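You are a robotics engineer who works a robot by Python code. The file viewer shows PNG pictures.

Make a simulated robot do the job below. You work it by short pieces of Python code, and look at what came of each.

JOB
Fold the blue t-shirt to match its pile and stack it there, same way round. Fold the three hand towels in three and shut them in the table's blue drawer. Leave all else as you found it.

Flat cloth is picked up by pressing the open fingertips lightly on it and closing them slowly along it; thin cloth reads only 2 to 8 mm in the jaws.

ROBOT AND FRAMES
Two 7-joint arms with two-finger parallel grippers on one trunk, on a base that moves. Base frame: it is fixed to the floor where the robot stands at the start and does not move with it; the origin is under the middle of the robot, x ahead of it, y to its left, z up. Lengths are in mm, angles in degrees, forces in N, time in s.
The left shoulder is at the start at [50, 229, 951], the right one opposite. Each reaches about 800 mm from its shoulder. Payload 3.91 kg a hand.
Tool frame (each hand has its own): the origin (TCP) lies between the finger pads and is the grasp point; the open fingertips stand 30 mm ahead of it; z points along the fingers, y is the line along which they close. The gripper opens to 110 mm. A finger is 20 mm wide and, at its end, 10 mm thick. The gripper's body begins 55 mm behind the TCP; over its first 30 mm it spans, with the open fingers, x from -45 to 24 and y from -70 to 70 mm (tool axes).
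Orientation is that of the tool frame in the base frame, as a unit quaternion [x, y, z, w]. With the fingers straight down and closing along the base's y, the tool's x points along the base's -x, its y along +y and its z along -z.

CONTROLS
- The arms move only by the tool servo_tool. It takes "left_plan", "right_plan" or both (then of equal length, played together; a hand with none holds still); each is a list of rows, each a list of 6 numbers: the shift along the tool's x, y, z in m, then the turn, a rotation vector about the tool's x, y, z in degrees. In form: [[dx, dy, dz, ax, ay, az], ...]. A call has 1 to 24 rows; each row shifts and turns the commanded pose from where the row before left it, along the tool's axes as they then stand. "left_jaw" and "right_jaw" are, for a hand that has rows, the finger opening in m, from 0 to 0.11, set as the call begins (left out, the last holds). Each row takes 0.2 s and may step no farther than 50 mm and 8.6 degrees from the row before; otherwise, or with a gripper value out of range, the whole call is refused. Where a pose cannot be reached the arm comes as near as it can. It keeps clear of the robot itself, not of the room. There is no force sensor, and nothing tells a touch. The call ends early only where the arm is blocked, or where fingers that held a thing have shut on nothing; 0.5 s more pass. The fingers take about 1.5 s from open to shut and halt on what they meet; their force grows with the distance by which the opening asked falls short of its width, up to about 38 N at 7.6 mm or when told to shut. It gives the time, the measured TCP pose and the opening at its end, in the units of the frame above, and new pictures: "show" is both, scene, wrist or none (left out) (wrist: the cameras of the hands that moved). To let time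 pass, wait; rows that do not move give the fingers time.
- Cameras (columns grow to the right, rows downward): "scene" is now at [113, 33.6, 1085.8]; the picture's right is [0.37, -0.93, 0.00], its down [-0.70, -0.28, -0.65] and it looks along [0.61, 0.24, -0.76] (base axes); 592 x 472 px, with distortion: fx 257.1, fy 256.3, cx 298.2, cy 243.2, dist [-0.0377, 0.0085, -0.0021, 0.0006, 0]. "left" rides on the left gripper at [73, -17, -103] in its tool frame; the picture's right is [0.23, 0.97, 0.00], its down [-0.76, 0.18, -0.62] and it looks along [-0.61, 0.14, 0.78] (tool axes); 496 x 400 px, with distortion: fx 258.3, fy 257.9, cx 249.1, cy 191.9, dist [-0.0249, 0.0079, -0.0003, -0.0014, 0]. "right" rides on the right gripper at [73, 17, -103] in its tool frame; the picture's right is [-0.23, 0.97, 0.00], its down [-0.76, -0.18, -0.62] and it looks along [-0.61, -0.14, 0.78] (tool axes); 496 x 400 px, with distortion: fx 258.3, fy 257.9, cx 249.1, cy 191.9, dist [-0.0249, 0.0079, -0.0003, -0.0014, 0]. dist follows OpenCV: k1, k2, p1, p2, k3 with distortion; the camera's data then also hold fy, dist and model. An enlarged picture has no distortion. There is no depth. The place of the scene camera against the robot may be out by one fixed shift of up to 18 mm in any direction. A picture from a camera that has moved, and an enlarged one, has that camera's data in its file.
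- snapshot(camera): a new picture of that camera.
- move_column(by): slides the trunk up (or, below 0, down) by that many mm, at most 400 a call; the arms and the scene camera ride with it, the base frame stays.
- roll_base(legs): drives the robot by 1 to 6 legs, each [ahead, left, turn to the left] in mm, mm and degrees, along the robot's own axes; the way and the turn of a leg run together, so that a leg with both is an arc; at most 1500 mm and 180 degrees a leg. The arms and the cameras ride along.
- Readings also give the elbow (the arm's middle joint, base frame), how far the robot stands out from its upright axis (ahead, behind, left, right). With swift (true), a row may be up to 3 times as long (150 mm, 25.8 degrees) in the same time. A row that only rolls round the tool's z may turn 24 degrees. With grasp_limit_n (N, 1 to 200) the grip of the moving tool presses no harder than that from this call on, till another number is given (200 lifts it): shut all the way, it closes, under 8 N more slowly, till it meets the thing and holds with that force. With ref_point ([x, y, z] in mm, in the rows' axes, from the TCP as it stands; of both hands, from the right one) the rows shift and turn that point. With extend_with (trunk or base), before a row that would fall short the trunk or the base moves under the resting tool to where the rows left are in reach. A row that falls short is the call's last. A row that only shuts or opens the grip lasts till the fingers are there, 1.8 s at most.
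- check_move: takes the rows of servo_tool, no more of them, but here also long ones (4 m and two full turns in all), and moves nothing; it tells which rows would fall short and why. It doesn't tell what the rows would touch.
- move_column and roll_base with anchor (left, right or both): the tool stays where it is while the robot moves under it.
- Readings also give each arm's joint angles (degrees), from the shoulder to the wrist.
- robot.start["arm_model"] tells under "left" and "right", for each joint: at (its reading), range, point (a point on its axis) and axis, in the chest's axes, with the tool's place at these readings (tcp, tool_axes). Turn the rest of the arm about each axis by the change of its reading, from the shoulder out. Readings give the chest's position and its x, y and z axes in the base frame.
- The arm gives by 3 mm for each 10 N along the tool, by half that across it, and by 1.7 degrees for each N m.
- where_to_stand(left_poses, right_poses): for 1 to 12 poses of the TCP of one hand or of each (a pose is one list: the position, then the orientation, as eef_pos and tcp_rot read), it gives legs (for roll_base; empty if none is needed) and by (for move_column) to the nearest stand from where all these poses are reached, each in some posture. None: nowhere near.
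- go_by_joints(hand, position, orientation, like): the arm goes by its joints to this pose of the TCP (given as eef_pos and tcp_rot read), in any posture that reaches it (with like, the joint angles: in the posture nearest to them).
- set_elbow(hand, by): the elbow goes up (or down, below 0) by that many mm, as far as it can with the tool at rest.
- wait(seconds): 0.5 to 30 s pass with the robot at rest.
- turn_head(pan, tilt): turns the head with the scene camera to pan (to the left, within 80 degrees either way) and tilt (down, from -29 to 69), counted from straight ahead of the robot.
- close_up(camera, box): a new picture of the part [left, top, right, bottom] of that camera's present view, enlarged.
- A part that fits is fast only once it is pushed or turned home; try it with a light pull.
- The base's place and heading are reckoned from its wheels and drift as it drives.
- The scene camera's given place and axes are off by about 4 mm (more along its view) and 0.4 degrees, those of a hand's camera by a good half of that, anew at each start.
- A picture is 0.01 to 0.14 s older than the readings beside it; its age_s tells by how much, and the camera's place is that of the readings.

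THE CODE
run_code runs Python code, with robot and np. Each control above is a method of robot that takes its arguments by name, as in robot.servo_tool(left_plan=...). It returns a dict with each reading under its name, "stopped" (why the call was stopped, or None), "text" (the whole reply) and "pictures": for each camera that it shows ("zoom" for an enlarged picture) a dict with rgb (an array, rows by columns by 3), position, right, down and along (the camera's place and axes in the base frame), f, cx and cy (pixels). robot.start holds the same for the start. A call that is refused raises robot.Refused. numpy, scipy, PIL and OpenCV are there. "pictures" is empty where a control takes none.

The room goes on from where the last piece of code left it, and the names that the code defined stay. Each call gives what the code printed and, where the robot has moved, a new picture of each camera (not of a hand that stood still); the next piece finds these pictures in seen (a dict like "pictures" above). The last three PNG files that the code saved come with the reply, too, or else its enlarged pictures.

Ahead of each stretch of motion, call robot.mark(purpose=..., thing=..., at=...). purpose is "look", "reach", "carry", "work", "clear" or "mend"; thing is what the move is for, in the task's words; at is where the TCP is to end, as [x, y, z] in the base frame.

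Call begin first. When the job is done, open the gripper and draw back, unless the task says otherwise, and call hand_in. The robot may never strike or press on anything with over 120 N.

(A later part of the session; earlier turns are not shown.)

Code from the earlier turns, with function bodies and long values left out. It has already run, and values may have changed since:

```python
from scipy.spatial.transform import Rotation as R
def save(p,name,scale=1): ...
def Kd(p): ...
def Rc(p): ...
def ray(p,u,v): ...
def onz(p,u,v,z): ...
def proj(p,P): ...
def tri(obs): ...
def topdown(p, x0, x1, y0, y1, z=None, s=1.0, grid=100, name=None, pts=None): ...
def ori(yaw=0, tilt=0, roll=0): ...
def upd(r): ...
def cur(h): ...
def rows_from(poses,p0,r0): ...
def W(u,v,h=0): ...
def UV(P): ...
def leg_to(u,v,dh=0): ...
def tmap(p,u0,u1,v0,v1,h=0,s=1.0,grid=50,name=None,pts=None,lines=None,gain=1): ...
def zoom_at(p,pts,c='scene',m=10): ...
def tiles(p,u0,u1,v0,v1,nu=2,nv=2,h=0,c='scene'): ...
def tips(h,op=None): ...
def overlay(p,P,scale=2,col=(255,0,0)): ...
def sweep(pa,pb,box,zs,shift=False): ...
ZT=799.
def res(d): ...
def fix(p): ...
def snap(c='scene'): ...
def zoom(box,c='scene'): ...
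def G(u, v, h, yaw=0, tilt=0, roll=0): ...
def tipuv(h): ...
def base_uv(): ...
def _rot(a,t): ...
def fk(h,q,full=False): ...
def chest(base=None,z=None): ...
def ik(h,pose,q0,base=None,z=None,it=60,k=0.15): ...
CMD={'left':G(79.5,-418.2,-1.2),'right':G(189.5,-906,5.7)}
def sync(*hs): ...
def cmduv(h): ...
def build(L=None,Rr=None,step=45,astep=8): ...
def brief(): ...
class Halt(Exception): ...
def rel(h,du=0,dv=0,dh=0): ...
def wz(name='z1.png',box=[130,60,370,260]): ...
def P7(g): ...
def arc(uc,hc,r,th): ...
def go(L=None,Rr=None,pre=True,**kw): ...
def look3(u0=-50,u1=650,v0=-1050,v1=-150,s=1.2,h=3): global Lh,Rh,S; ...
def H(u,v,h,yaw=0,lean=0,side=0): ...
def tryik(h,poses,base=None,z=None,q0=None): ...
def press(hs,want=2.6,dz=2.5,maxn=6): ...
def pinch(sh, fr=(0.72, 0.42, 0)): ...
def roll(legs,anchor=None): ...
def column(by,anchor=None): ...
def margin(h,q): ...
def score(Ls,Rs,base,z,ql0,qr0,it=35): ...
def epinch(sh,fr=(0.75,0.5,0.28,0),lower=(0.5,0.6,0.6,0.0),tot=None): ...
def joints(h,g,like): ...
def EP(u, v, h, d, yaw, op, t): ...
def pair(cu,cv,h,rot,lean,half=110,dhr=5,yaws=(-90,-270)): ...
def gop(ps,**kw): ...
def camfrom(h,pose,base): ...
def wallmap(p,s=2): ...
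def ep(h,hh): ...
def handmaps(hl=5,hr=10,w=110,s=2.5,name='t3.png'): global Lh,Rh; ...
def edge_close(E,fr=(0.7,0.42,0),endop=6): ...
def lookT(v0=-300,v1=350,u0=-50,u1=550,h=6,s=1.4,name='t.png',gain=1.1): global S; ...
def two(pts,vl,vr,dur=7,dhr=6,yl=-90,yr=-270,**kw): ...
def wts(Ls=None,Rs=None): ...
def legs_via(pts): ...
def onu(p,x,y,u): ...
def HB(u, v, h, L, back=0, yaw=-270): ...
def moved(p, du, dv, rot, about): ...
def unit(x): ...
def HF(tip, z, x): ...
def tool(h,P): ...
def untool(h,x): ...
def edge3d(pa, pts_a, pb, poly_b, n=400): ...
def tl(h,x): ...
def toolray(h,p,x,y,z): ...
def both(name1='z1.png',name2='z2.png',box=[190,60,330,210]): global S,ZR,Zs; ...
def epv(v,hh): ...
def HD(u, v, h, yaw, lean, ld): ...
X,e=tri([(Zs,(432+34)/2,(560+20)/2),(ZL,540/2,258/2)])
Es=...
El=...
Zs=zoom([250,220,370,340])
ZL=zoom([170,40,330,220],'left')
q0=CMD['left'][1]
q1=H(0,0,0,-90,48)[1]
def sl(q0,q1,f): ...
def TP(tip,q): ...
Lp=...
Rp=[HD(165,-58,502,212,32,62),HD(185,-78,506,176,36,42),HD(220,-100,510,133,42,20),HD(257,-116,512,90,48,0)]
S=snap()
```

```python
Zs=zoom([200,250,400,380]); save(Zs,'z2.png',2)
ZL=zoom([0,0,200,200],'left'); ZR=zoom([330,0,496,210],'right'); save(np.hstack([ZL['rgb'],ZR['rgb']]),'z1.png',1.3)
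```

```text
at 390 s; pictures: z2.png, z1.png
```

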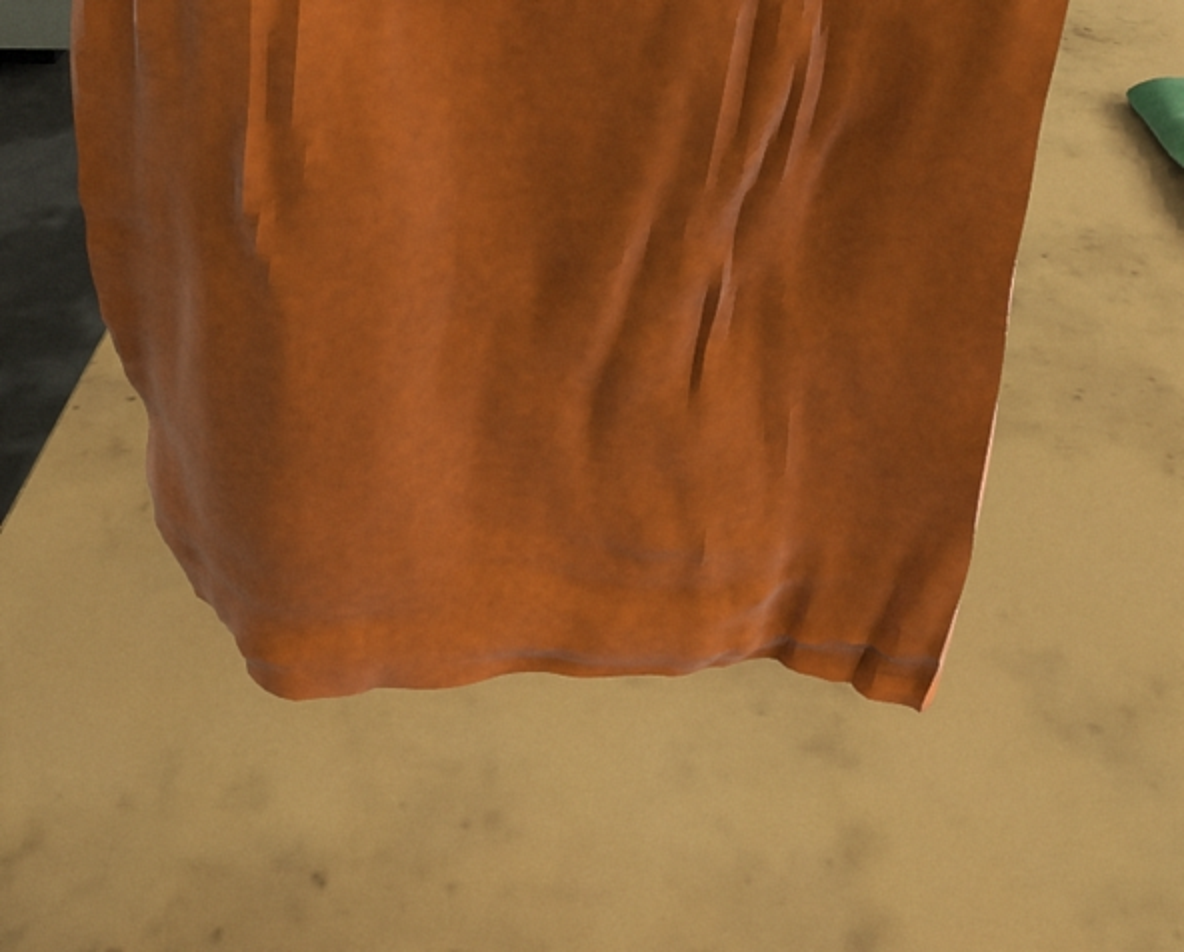

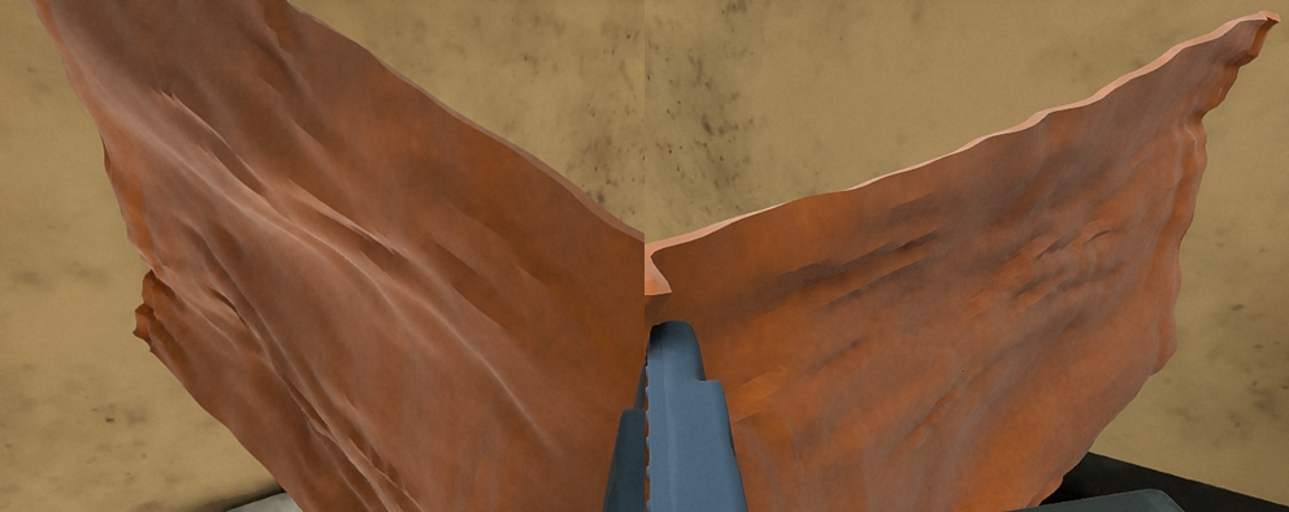

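```python
def two2(pts,vl=115,vr=-116,dur=7,dhr=6,**kw):
    return go(L=[H(u+a,vl,h+b,-90,ln) for u,h,ln,a,b in pts],Rr=[H(u+dur,vr,h+dhr,90,ln) for u,h,ln,a,b in pts],**kw)
robot.mark(purpose='work',thing="the orange hand towel (lay it flat)",at=[float(x) for x in H(35,115,127,-90,-4)[0]])
lay=[(330,500,48,0,10),(370,490,48,0,10),(373,450,46,0,10),(335,408,42,-3,10),(185,260,22,-7,8),(40,118,-4,-5,9)]
two2(lay,check=True)
two2(lay,step=[30,15,20,28,36,36])
r=upd(robot.turn_head(pan=0,tilt=50))
lookT(-250,250,0,480,h=4,s=2,name='t.png'); save(S,'s.png',2)
```

```text
16 rows; every row is in reach
left tip [ 33.9 114.9 125.9] cmd [ 35. 115. 127.] dang 0.4 open 2.8 q [106, 39, -92, 131, 108, -88, 0]
right tip [  47.3 -116.7  123.2] cmd [  47. -116.  124.] dang 0.5 open 4.3 q [109, 43, -96, 132, 108, -86, -1]
t 395.3 base [-249.9    5.9] 1.4 chest z 1081.8 stopped None
at 397 s; pictures: scene, right, left, t.png, s.png
```

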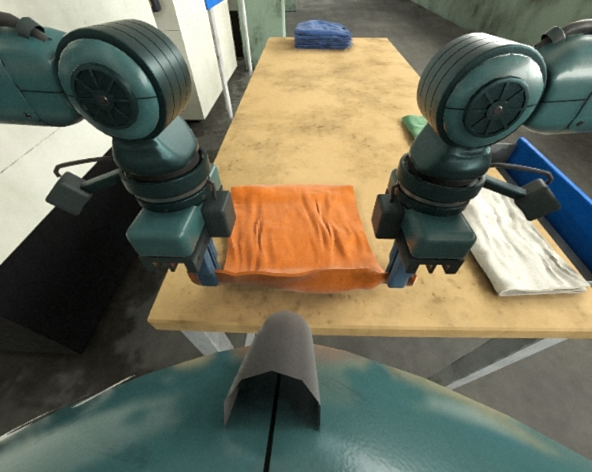

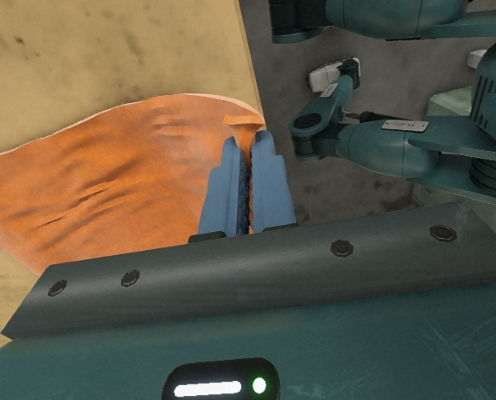

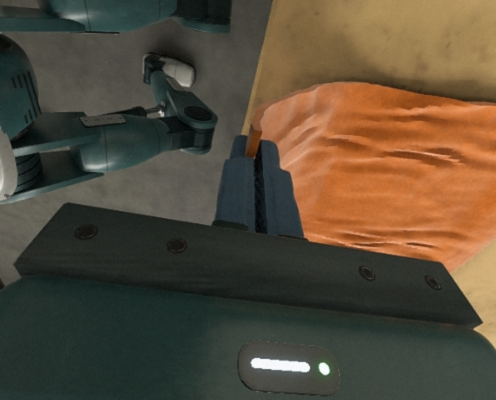

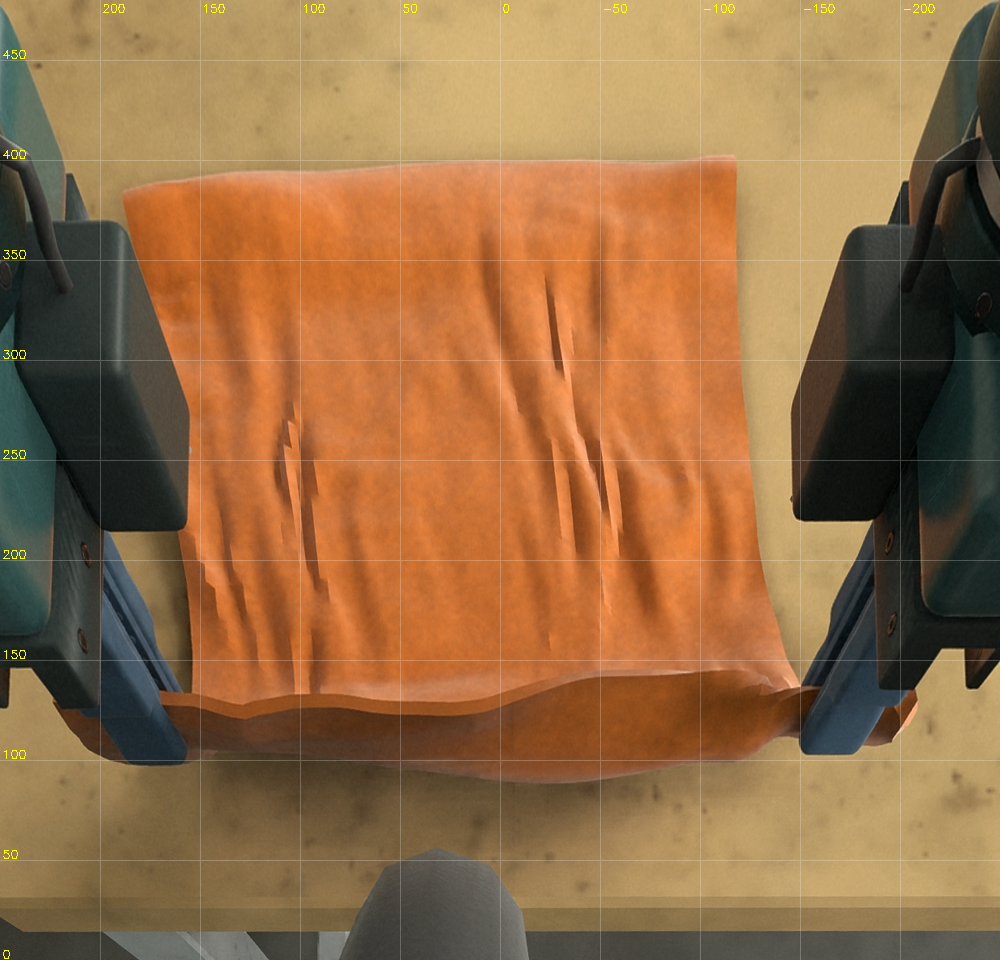

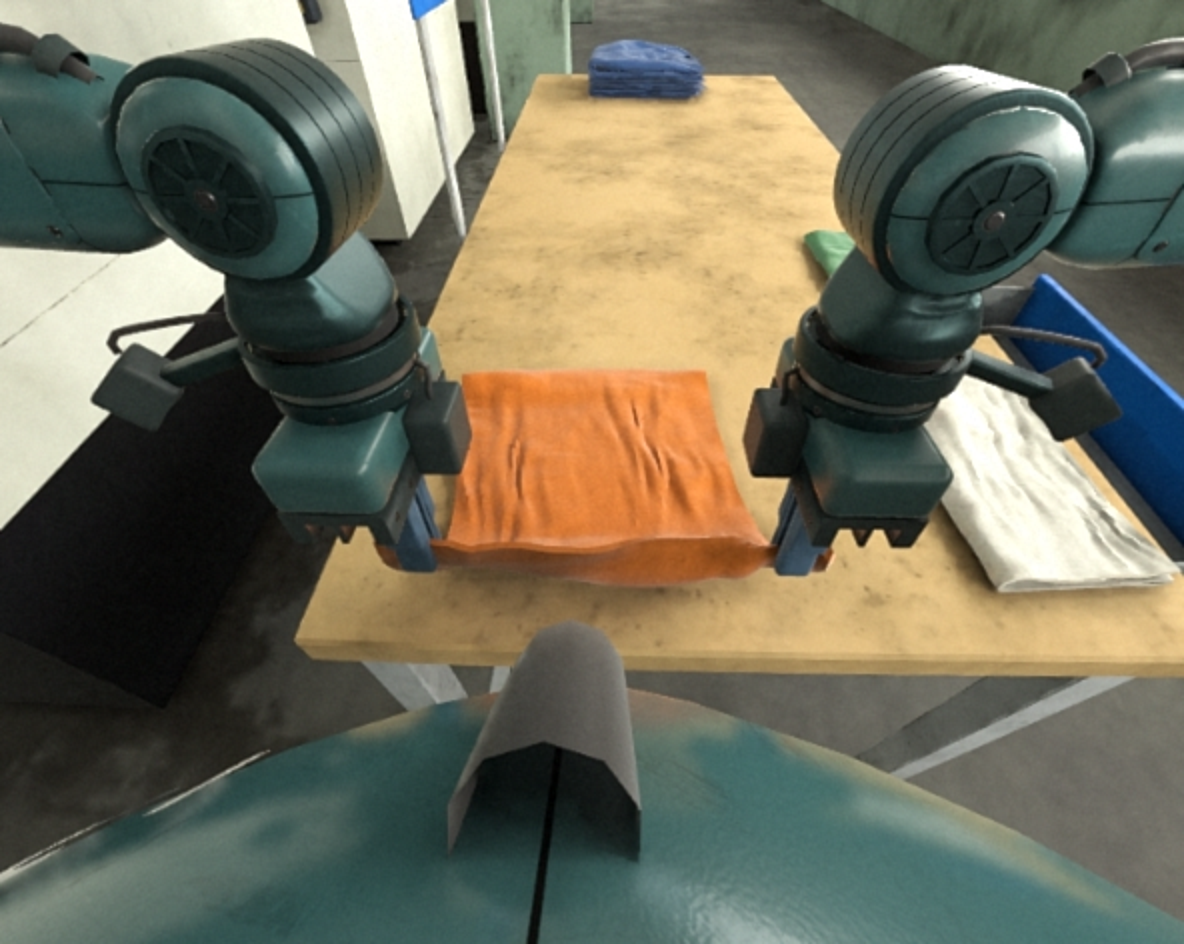

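```python
for z in (1081,1020,980):
    print(z)
    tryik('right',[EP(369,-93,8,(1,0.06),93,42,4),EP(369,-93,8,(1,0.06),93,6,10)],z=z,q0=[82,0,-80,40,80,-90,-50])
    tryik('left',[EP(348,160,2,(1,0.1),-85,42,4),EP(348,160,2,(1,0.1),-85,6,10)],z=z,q0=[82,0,-80,40,80,-90,-50])
Lh=snap('left'); Rh=snap('right')
save(np.hstack([tmap(Lh,20,420,60,240,h=4,s=2,grid=20),tmap(Rh,20,420,-220,-40,h=10,s=2,grid=20)]),'t2.png')
```

```text
1081
right [389.9 -91.7   6.5] [ 83.  -6. -75.  10.  74. -89. -76.] err 3.0 0.6 elb [ 354.8 -177.   -30.2]
right [371.9 -92.8   7.5] [ 82.  -3. -75.  16.  75. -96. -73.] err 8.3 1.1 elb [ 356.6 -193.5  -35.6]
left [368.8 162.1   0.5] [ 82.   7. -82.  32.  82. -90. -62.] err 0.0 0.0 elb [357.2 248.6 -41.5]
left [350.9 160.3   1.5] [ 82.   5. -83.  27.  85. -95. -64.] err 0.0 0.0 elb [358.  236.6 -39.9]
1020
right [389.9 -91.7   6.5] [ 90.  -7. -76.   7.  77. -95. -77.] err 1.3 0.3 elb [ 355.  -170.1    2.6]
right [371.9 -92.8   7.5] [  90.  -10.  -76.    3.   77. -100.  -80.] err 9.6 2.2 elb [ 351.5 -154.3    6.2]
left [368.8 162.1   0.5] [ 88.   9. -85.  35.  87. -95. -60.] err 0.0 0.0 elb [359.4 255.8  -6.9]
left [350.9 160.3   1.5] [ 89.   7. -87.  31.  92. -99. -62.] err 0.0 0.0 elb [360.1 245.7  -4.7]
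980
right [389.9 -91.7   6.5] [ 93.  -7. -76.   7.  78. -98. -77.] err 2.2 0.6 elb [ 354.2 -170.2   22.9]
right [371.9 -92.8   7.5] [  94.  -11.  -78.    3.   80. -103.  -81.] err 16.5 3.8 elb [ 349.3 -150.2   26.7]
left [368.8 162.1   0.5] [ 93.   8. -86.  34.  90. -98. -61.] err 0.0 0.0 elb [359.3 253.3  15.9]
left [350.9 160.3   1.5] [  93.    6.  -89.   30.   95. -103.  -62.] err 0.0 0.0 elb [359.8 243.   17.9]
at 397 s; pictures: t2.png
```

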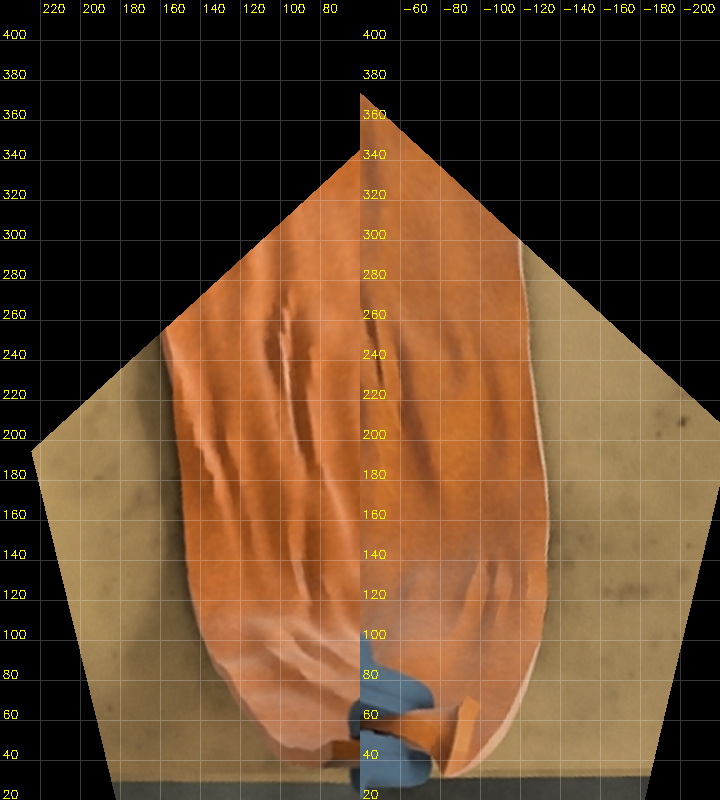

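```python
robot.mark(purpose='work',thing="the orange hand towel (fold the near third)",at=[float(x) for x in H(165,128,17,-86,-32)[0]])
Lp=[H(40,115,117,-89,-10),H(66,117,108,-88,-16),H(153,127,29,-86,-30),H(165,128,17,-86,-32)]
Rp=[H(62,-116,114,91,-10),H(87,-114,105,92,-16),H(167,-105,33,94,-30),H(178,-104,23,94,-32)]
go(L=Lp,Rr=Rp,step=[20,25,30,12])
lookT(-250,250,0,480,h=8,s=2,name='t.png'); handmaps(hl=8,hr=14,w=110,s=2.5)
```

```text
left tip [164.3 128.6  15.7] cmd [165. 128.  17.] dang 0.3 open 2.8 q [87, 23, -101, 76, 115, -98, -36]
right tip [ 178.5 -104.1   23.1] cmd [ 178. -104.   23.] dang 0.4 open 4.2 q [89, 23, -102, 74, 117, -98, -43]
t 399.4 base [-249.9    5.9] 1.4 chest z 1083.2 stopped None
at 399 s; pictures: scene, right, left, t.png, t3.png
```

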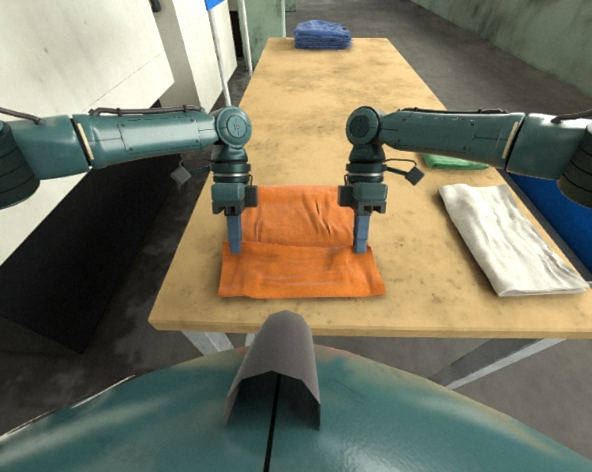

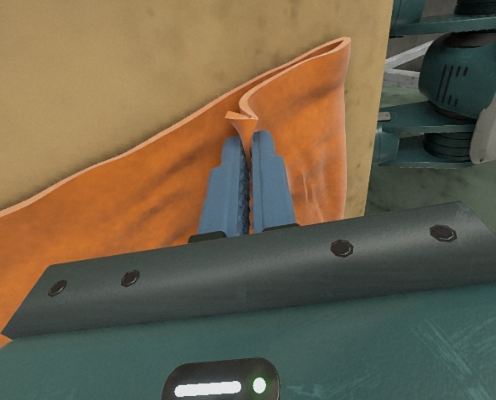

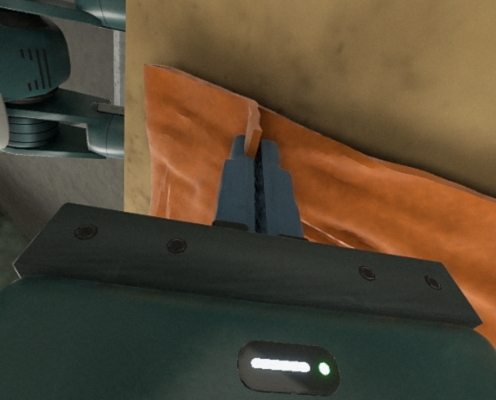

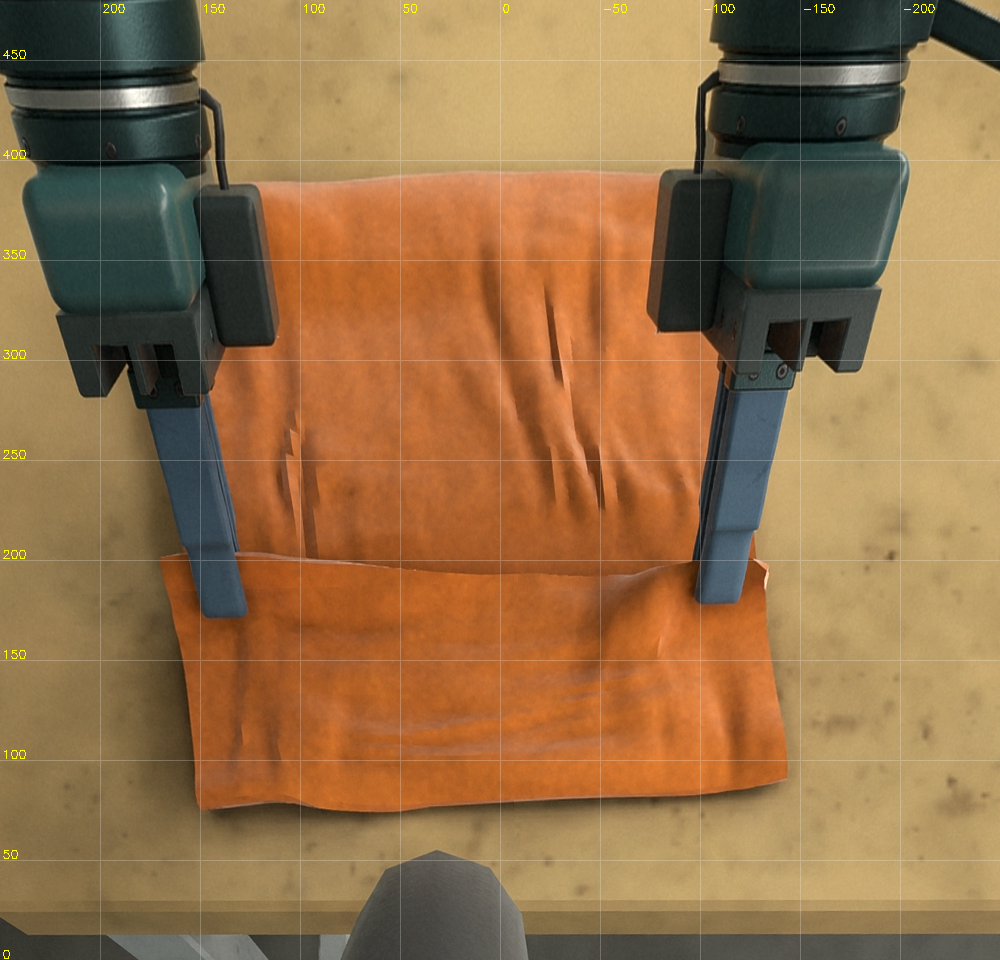

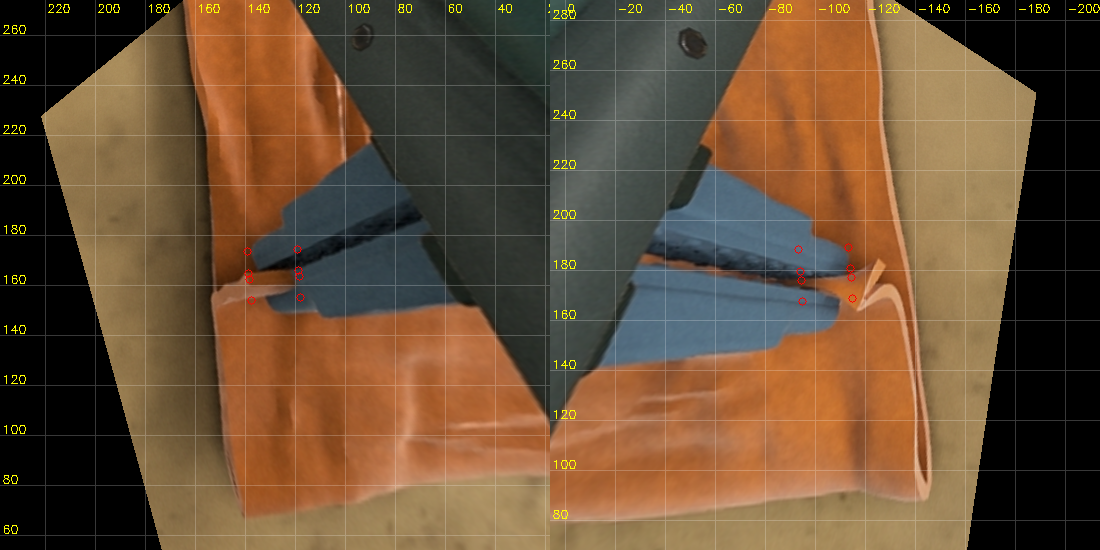

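```python
X,e=tri([(Zs,922/2,710/2),(ZR,1278/1.3-496,18/1.3)]); print(UV(X),e)
for x,y in [(922,710),(680,676),(400,688),(290,698)]:
    print([onu(Zs,x/2,y/2,u).round() for u in (230,250,270)])
Lh=snap('left'); Rh=snap('right')
zl=zoom([120,30,340,200],'left'); zr=zoom([160,20,380,190],'right'); save(np.hstack([zl['rgb'],zr['rgb']]),'z1.png',1.4)
```

```text
[234.4 -93.6  55.5] [0.4, 0.4]
[array([230., -93.,  60.]), array([250., -98.,  38.]), array([ 270., -104.,   15.])]
[array([230., -16.,  73.]), array([250., -17.,  51.]), array([270., -18.,  29.])]
[array([230.,  73.,  65.]), array([250.,  77.,  42.]), array([270.,  81.,  20.])]
[array([230., 109.,  59.]), array([250., 115.,  36.]), array([270., 121.,  14.])]
at 399 s; pictures: z1.png
```

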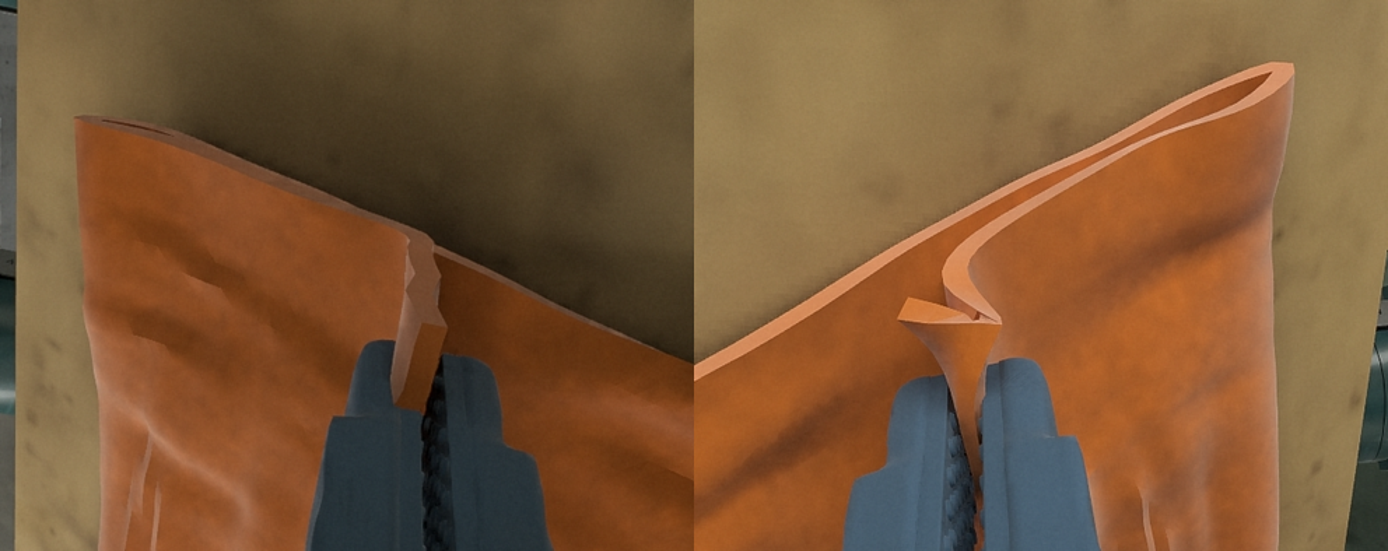

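```python
Zf=zoom([250,165,345,215]); save(Zf,'z2.png',2)
zl=zoom([330,150,496,350],'left'); zr=zoom([0,160,166,350],'right'); save(np.hstack([zl['rgb'],zr['rgb']]),'z1.png',1.3)
save(np.hstack([tmap(Lh,200,460,20,240,h=4,s=2.5,grid=20),tmap(Rh,200,460,-180,40,h=10,s=2.5,grid=20)]),'t2.png')
```

```text
at 399 s; pictures: z2.png, z1.png, t2.png
```

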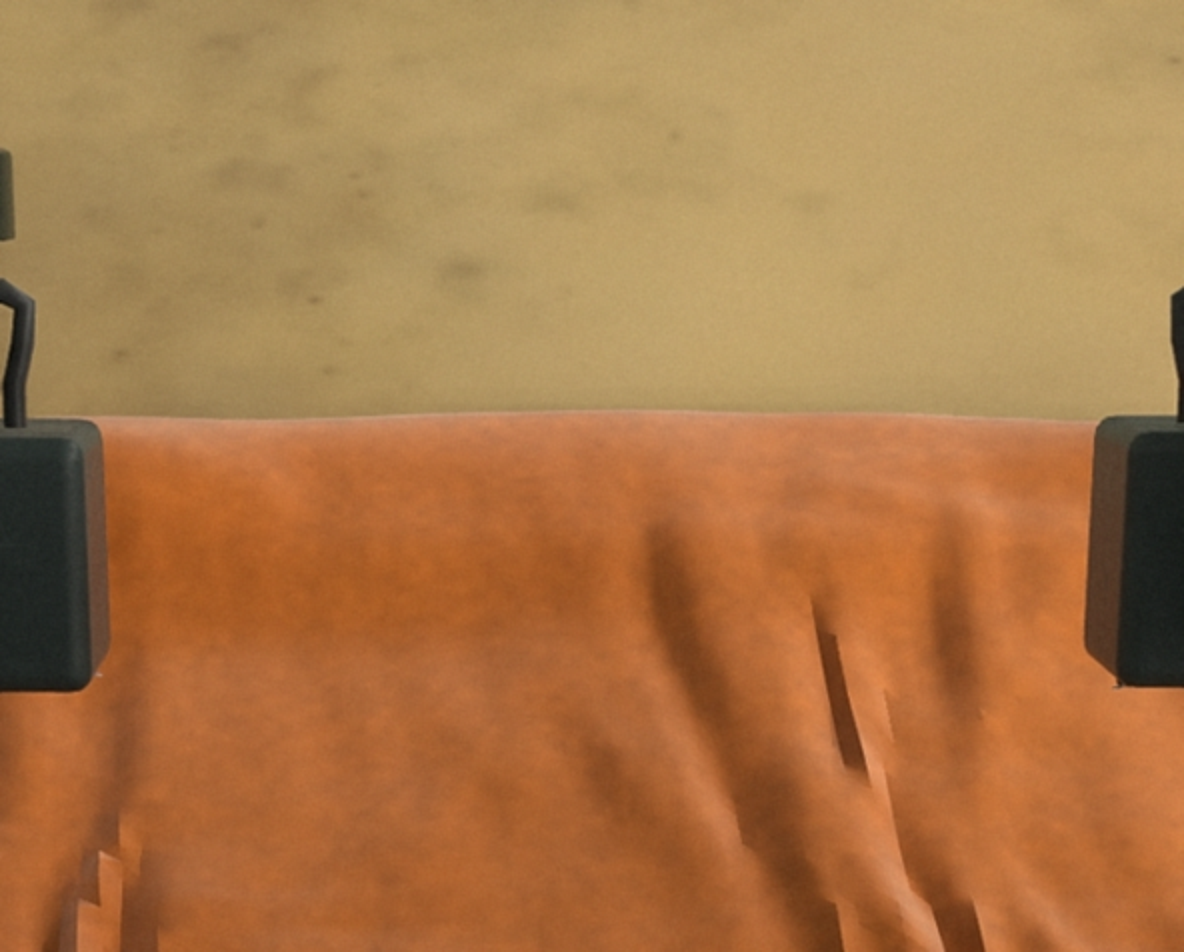

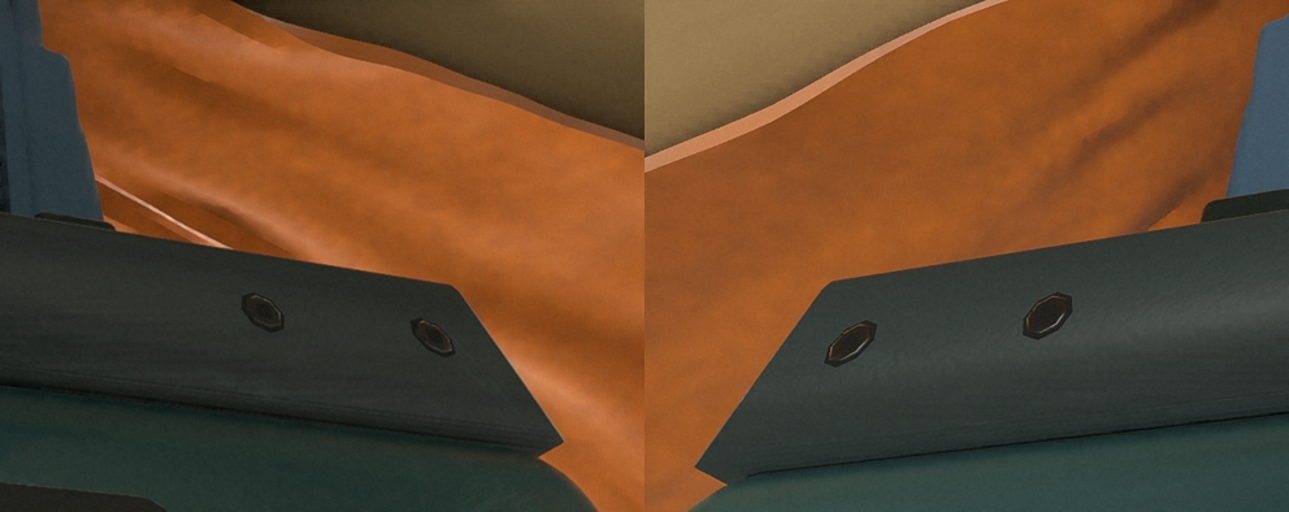

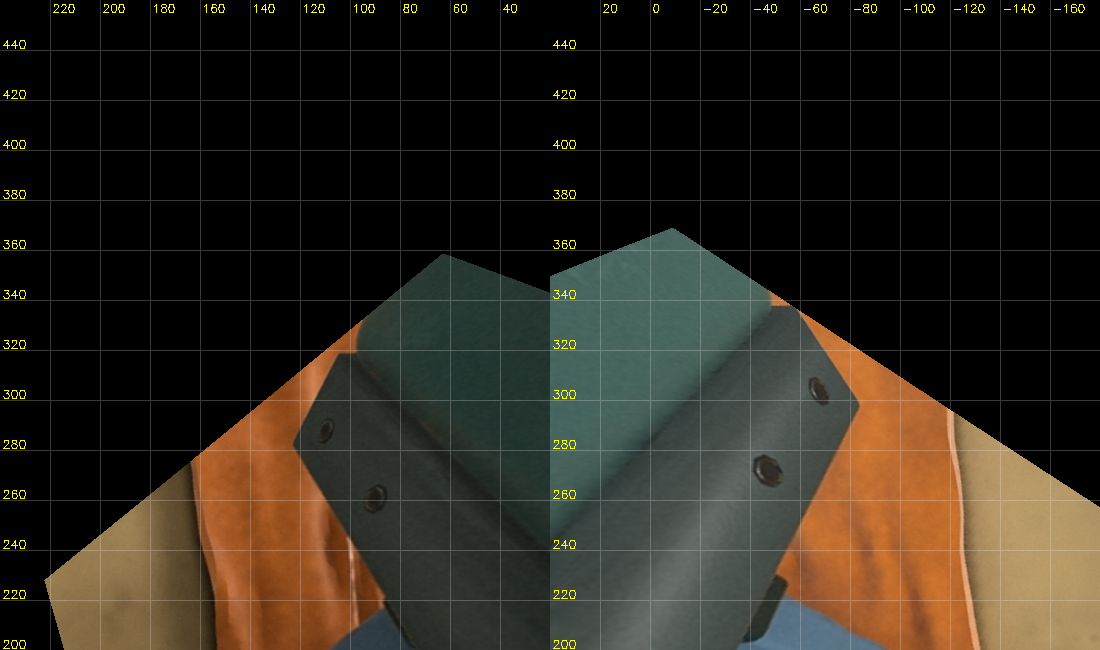

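```python
robot.mark(purpose='mend',thing="the orange hand towel (end tucked under)",at=[float(x) for x in H(400,115,505,-90,58)[0]])
Lp=[H(150,124,70,-88,-20),H(205,120,250,-90,14),H(320,115,415,-90,44),H(400,113,505,-90,58)]
Rp=[H(160,-109,72,92,-20),H(212,-114,248,90,14),H(327,-121,412,90,44),H(407,-123,502,90,58)]
go(L=Lp,Rr=Rp,step=[30,40,40,28])
r=upd(robot.wait(seconds=0.5))
S=snap(); Zs=zoom([215,90,385,230]); save(Zs,'z2.png',2)
ZL=zoom([0,0,200,200],'left'); ZR=zoom([310,0,496,210],'right'); save(np.hstack([ZL['rgb'],ZR['rgb']]),'z1.png',1.3)
```

```text
left tip [399.4 112.6 503.9] cmd [400. 113. 505.] dang 0.5 open 2.8 q [128, 15, -87, 58, 76, -76, -47]
right tip [ 406.8 -122.5  502.6] cmd [ 407. -123.  502.] dang 0.2 open 4.2 q [129, 20, -91, 61, 77, -76, -47]
t 403.3 base [-249.9    5.9] 1.4 chest z 1081.4 stopped None
at 406 s; pictures: scene, right, left, z2.png, z1.png
```

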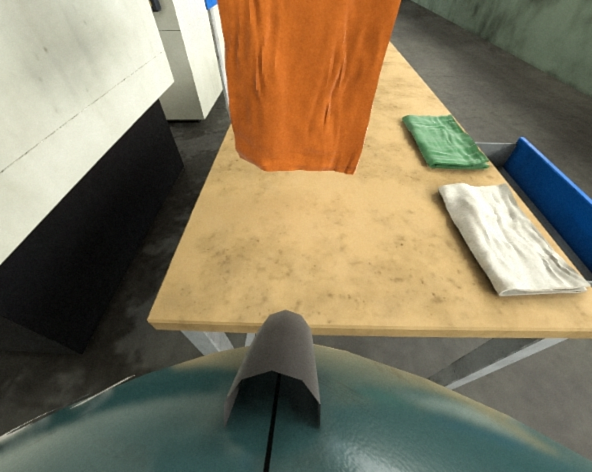

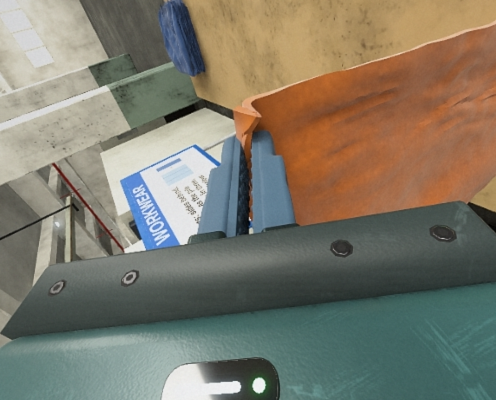

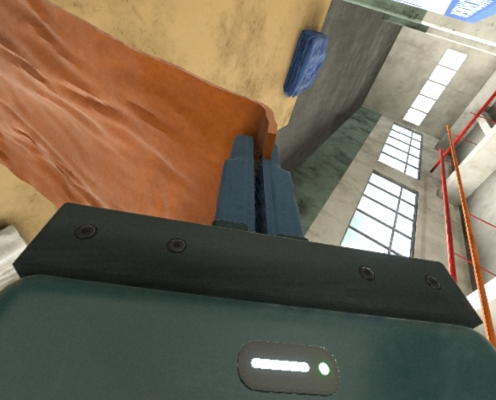

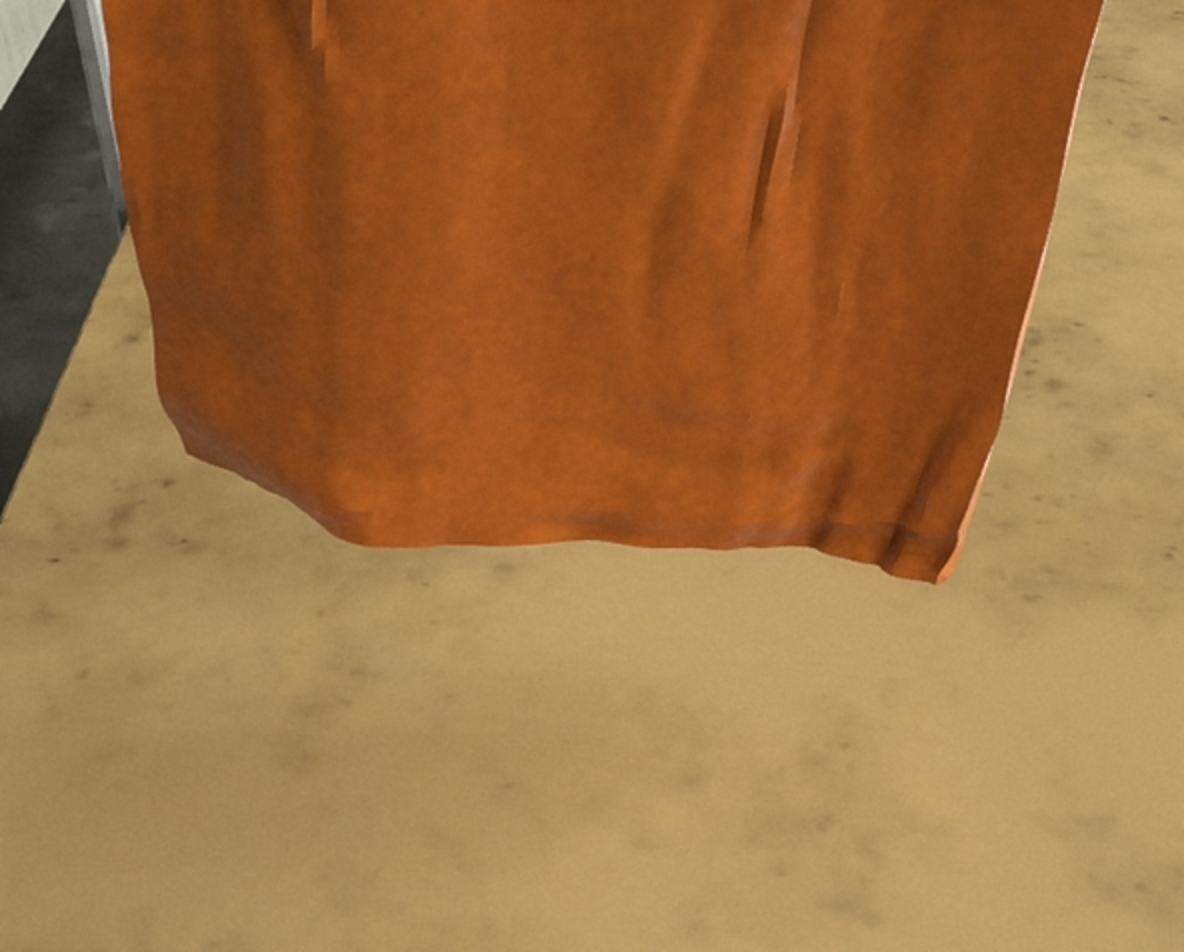

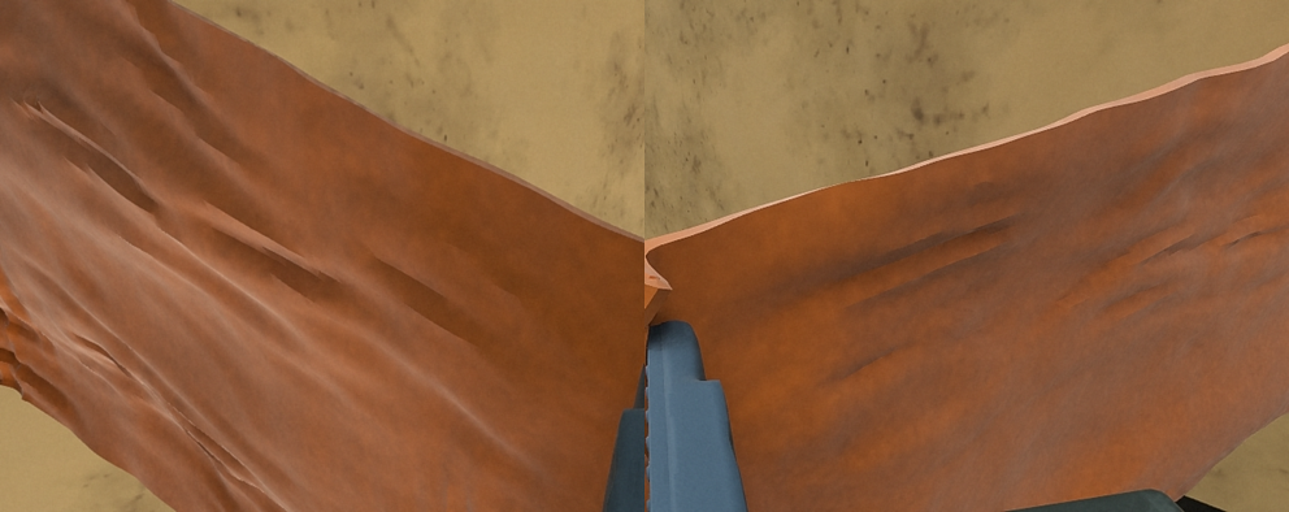

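```python
for x,y in [(940,583),(800,548),(590,540),(370,547),(188,453)]:
    print([onu(Zs,x/2,y/2,u).round()[1:].tolist() for u in (385,400,415,440)])
robot.mark(purpose='work',thing="the orange hand towel (lay it flat)",at=[float(x) for x in H(35,115,127,-90,-4)[0]])
two2([(412,470,58,0,8),(405,440,56,0,8),(335,422,47,0,8),(322,405,44,-2,8)],vl=108,vr=-128,step=[22,16,18,12])
S=snap(); Zs=zoom([215,120,385,240]); save(Zs,'z2.png',2)
ZL=zoom([0,0,200,200],'left'); ZR=zoom([310,0,496,210],'right'); save(np.hstack([ZL['rgb'],ZR['rgb']]),'z1.png',1.3)
```

```text
[[-108.0, 44.0], [-111.0, 33.0], [-115.0, 23.0], [-120.0, 5.0]]
[[-57.0, 57.0], [-59.0, 47.0], [-61.0, 37.0], [-64.0, 20.0]]
[[16.0, 59.0], [16.0, 49.0], [17.0, 39.0], [17.0, 22.0]]
[[93.0, 55.0], [96.0, 44.0], [98.0, 34.0], [103.0, 17.0]]
[[151.0, 90.0], [156.0, 81.0], [160.0, 72.0], [167.0, 57.0]]
left tip [318.9 108.4 412.2] cmd [320. 108. 413.] dang 0.3 open 2.8 q [126, 24, -87, 81, 83, -88, -34]
right tip [ 329.3 -127.4  411.1] cmd [ 329. -128.  411.] dang 0.3 open 4.2 q [128, 30, -90, 84, 84, -87, -36]
t 408.8 base [-249.9    5.9] 1.4 chest z 1080.6 stopped None
at 410 s; pictures: scene, right, left, z2.png, z1.png
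```

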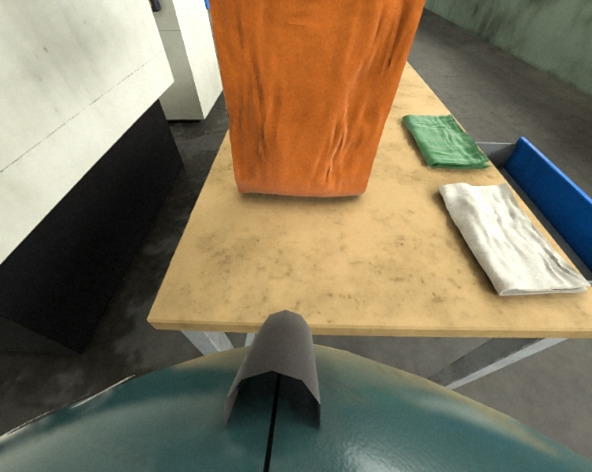

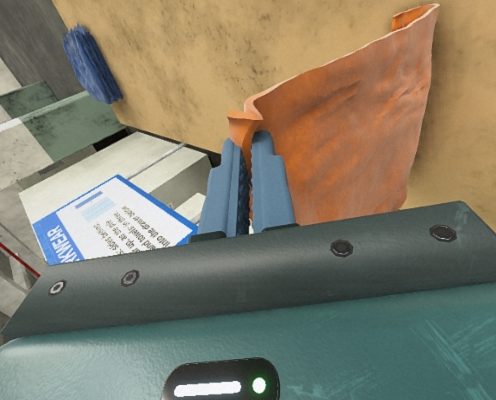

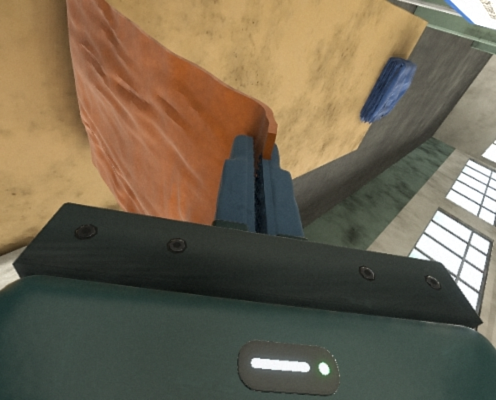

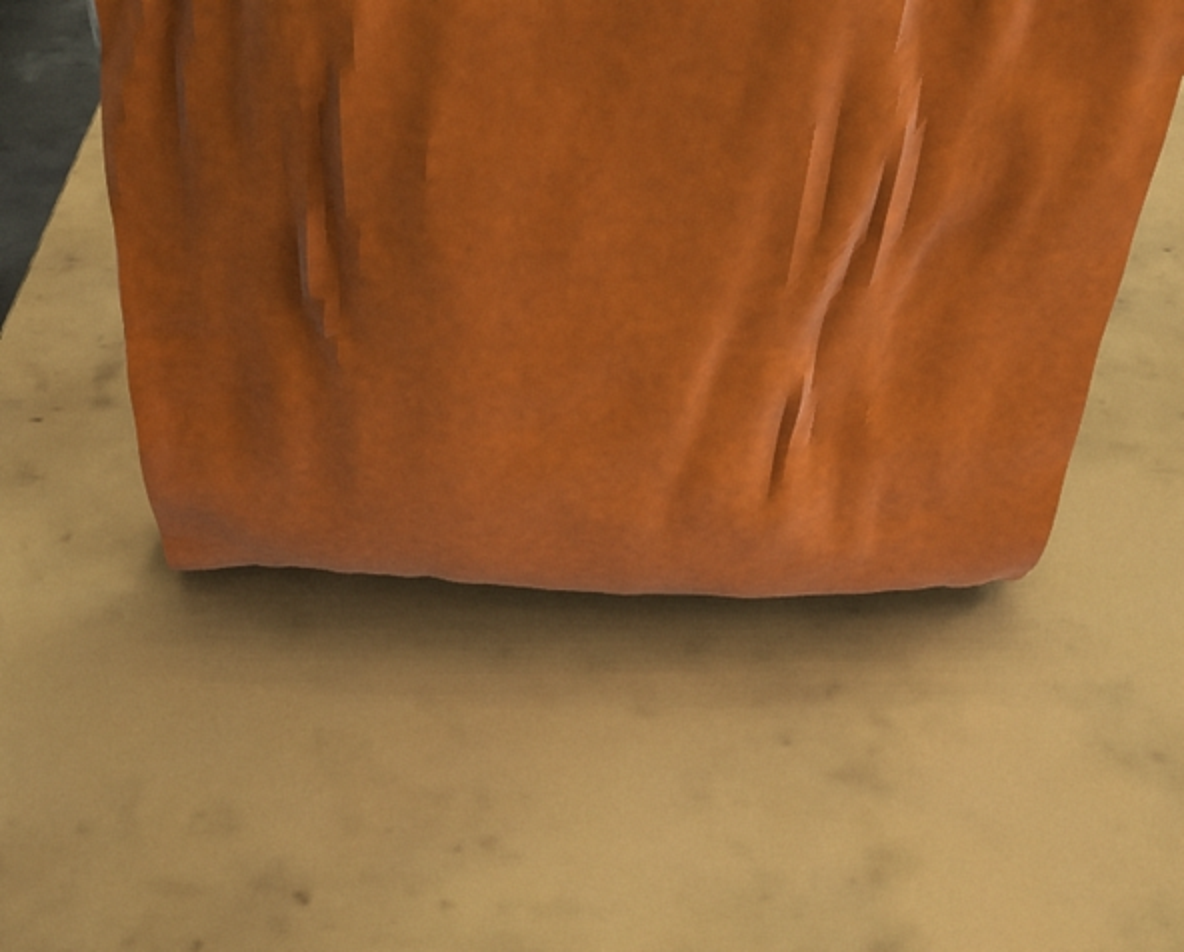

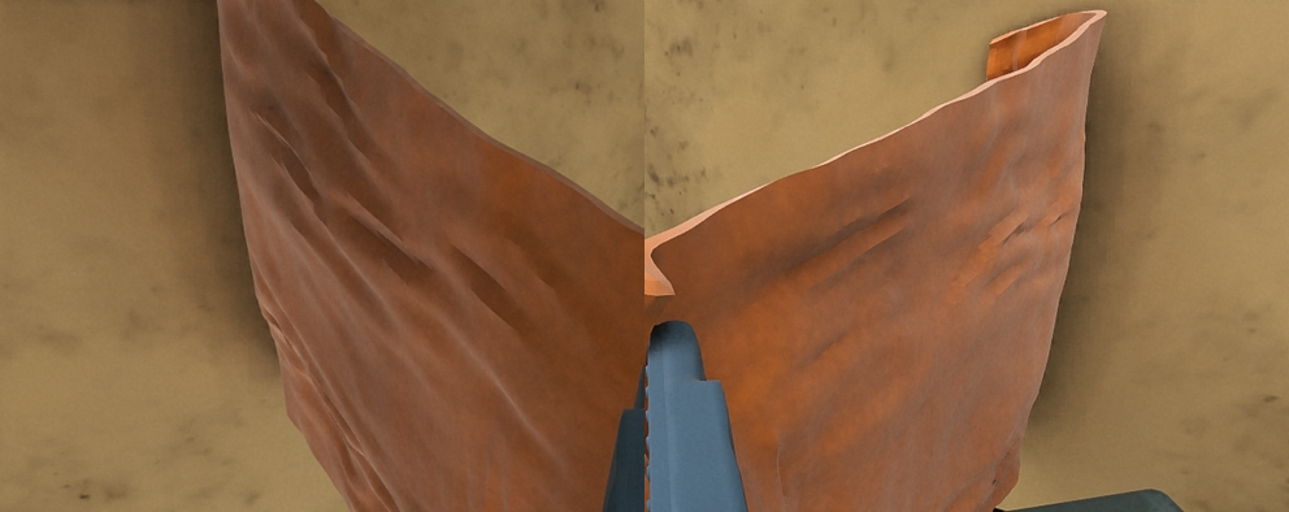

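```python
print(UV(onz(ZR,990/1.3-496,42/1.3,ZT+11)),UV(onz(ZR,988/1.3-496,78/1.3,ZT+11)),UV(onz(ZR,1100/1.3-496,12/1.3,ZT+20)))
print([UV(onz(Zs,x/2,y/2,ZT+12)).round() for x,y in [(175,568),(600,593),(1030,572)]])
```

```text
[ 404.1 -121.1   11. ] [ 403.  -101.2   11. ] [ 344.3 -130.1   20. ]
[array([349., 159.,  12.]), array([340.,  11.,  12.]), array([ 356., -137.,   12.])]
at 410 s; pictures: none, as the robot has not moved
```

```python
Lp=[H(279,108,411,-90,41),H(178,112,268,-90,22),H(36,116,126,-90,-4)]
Rp=[H(287,-128,411,90,41),H(190,-124,266,90,22),H(47,-120,124,90,-4)]
go(L=Lp,Rr=Rp,step=[20,34,36])
lookT(-250,250,0,480,h=4,s=2,name='t.png')
Lh=snap('left'); Rh=snap('right')
save(np.hstack([tmap(Lh,20,420,60,240,h=4,s=2,grid=20),tmap(Rh,20,420,-220,-40,h=10,s=2,grid=20)]),'t2.png')
```

```text
left tip [ 34.9 116.  125. ] cmd [ 36. 116. 126.] dang 0.2 open 2.8 q [107, 38, -93, 131, 109, -87, 0]
right tip [  47.6 -120.1  123.7] cmd [  47. -120.  124.] dang 0.3 open 4.2 q [109, 43, -96, 132, 109, -86, -2]
t 413.8 base [-249.9    5.9] 1.4 chest z 1080.5 stopped None
at 415 s; pictures: scene, right, left, t.png, t2.png
```

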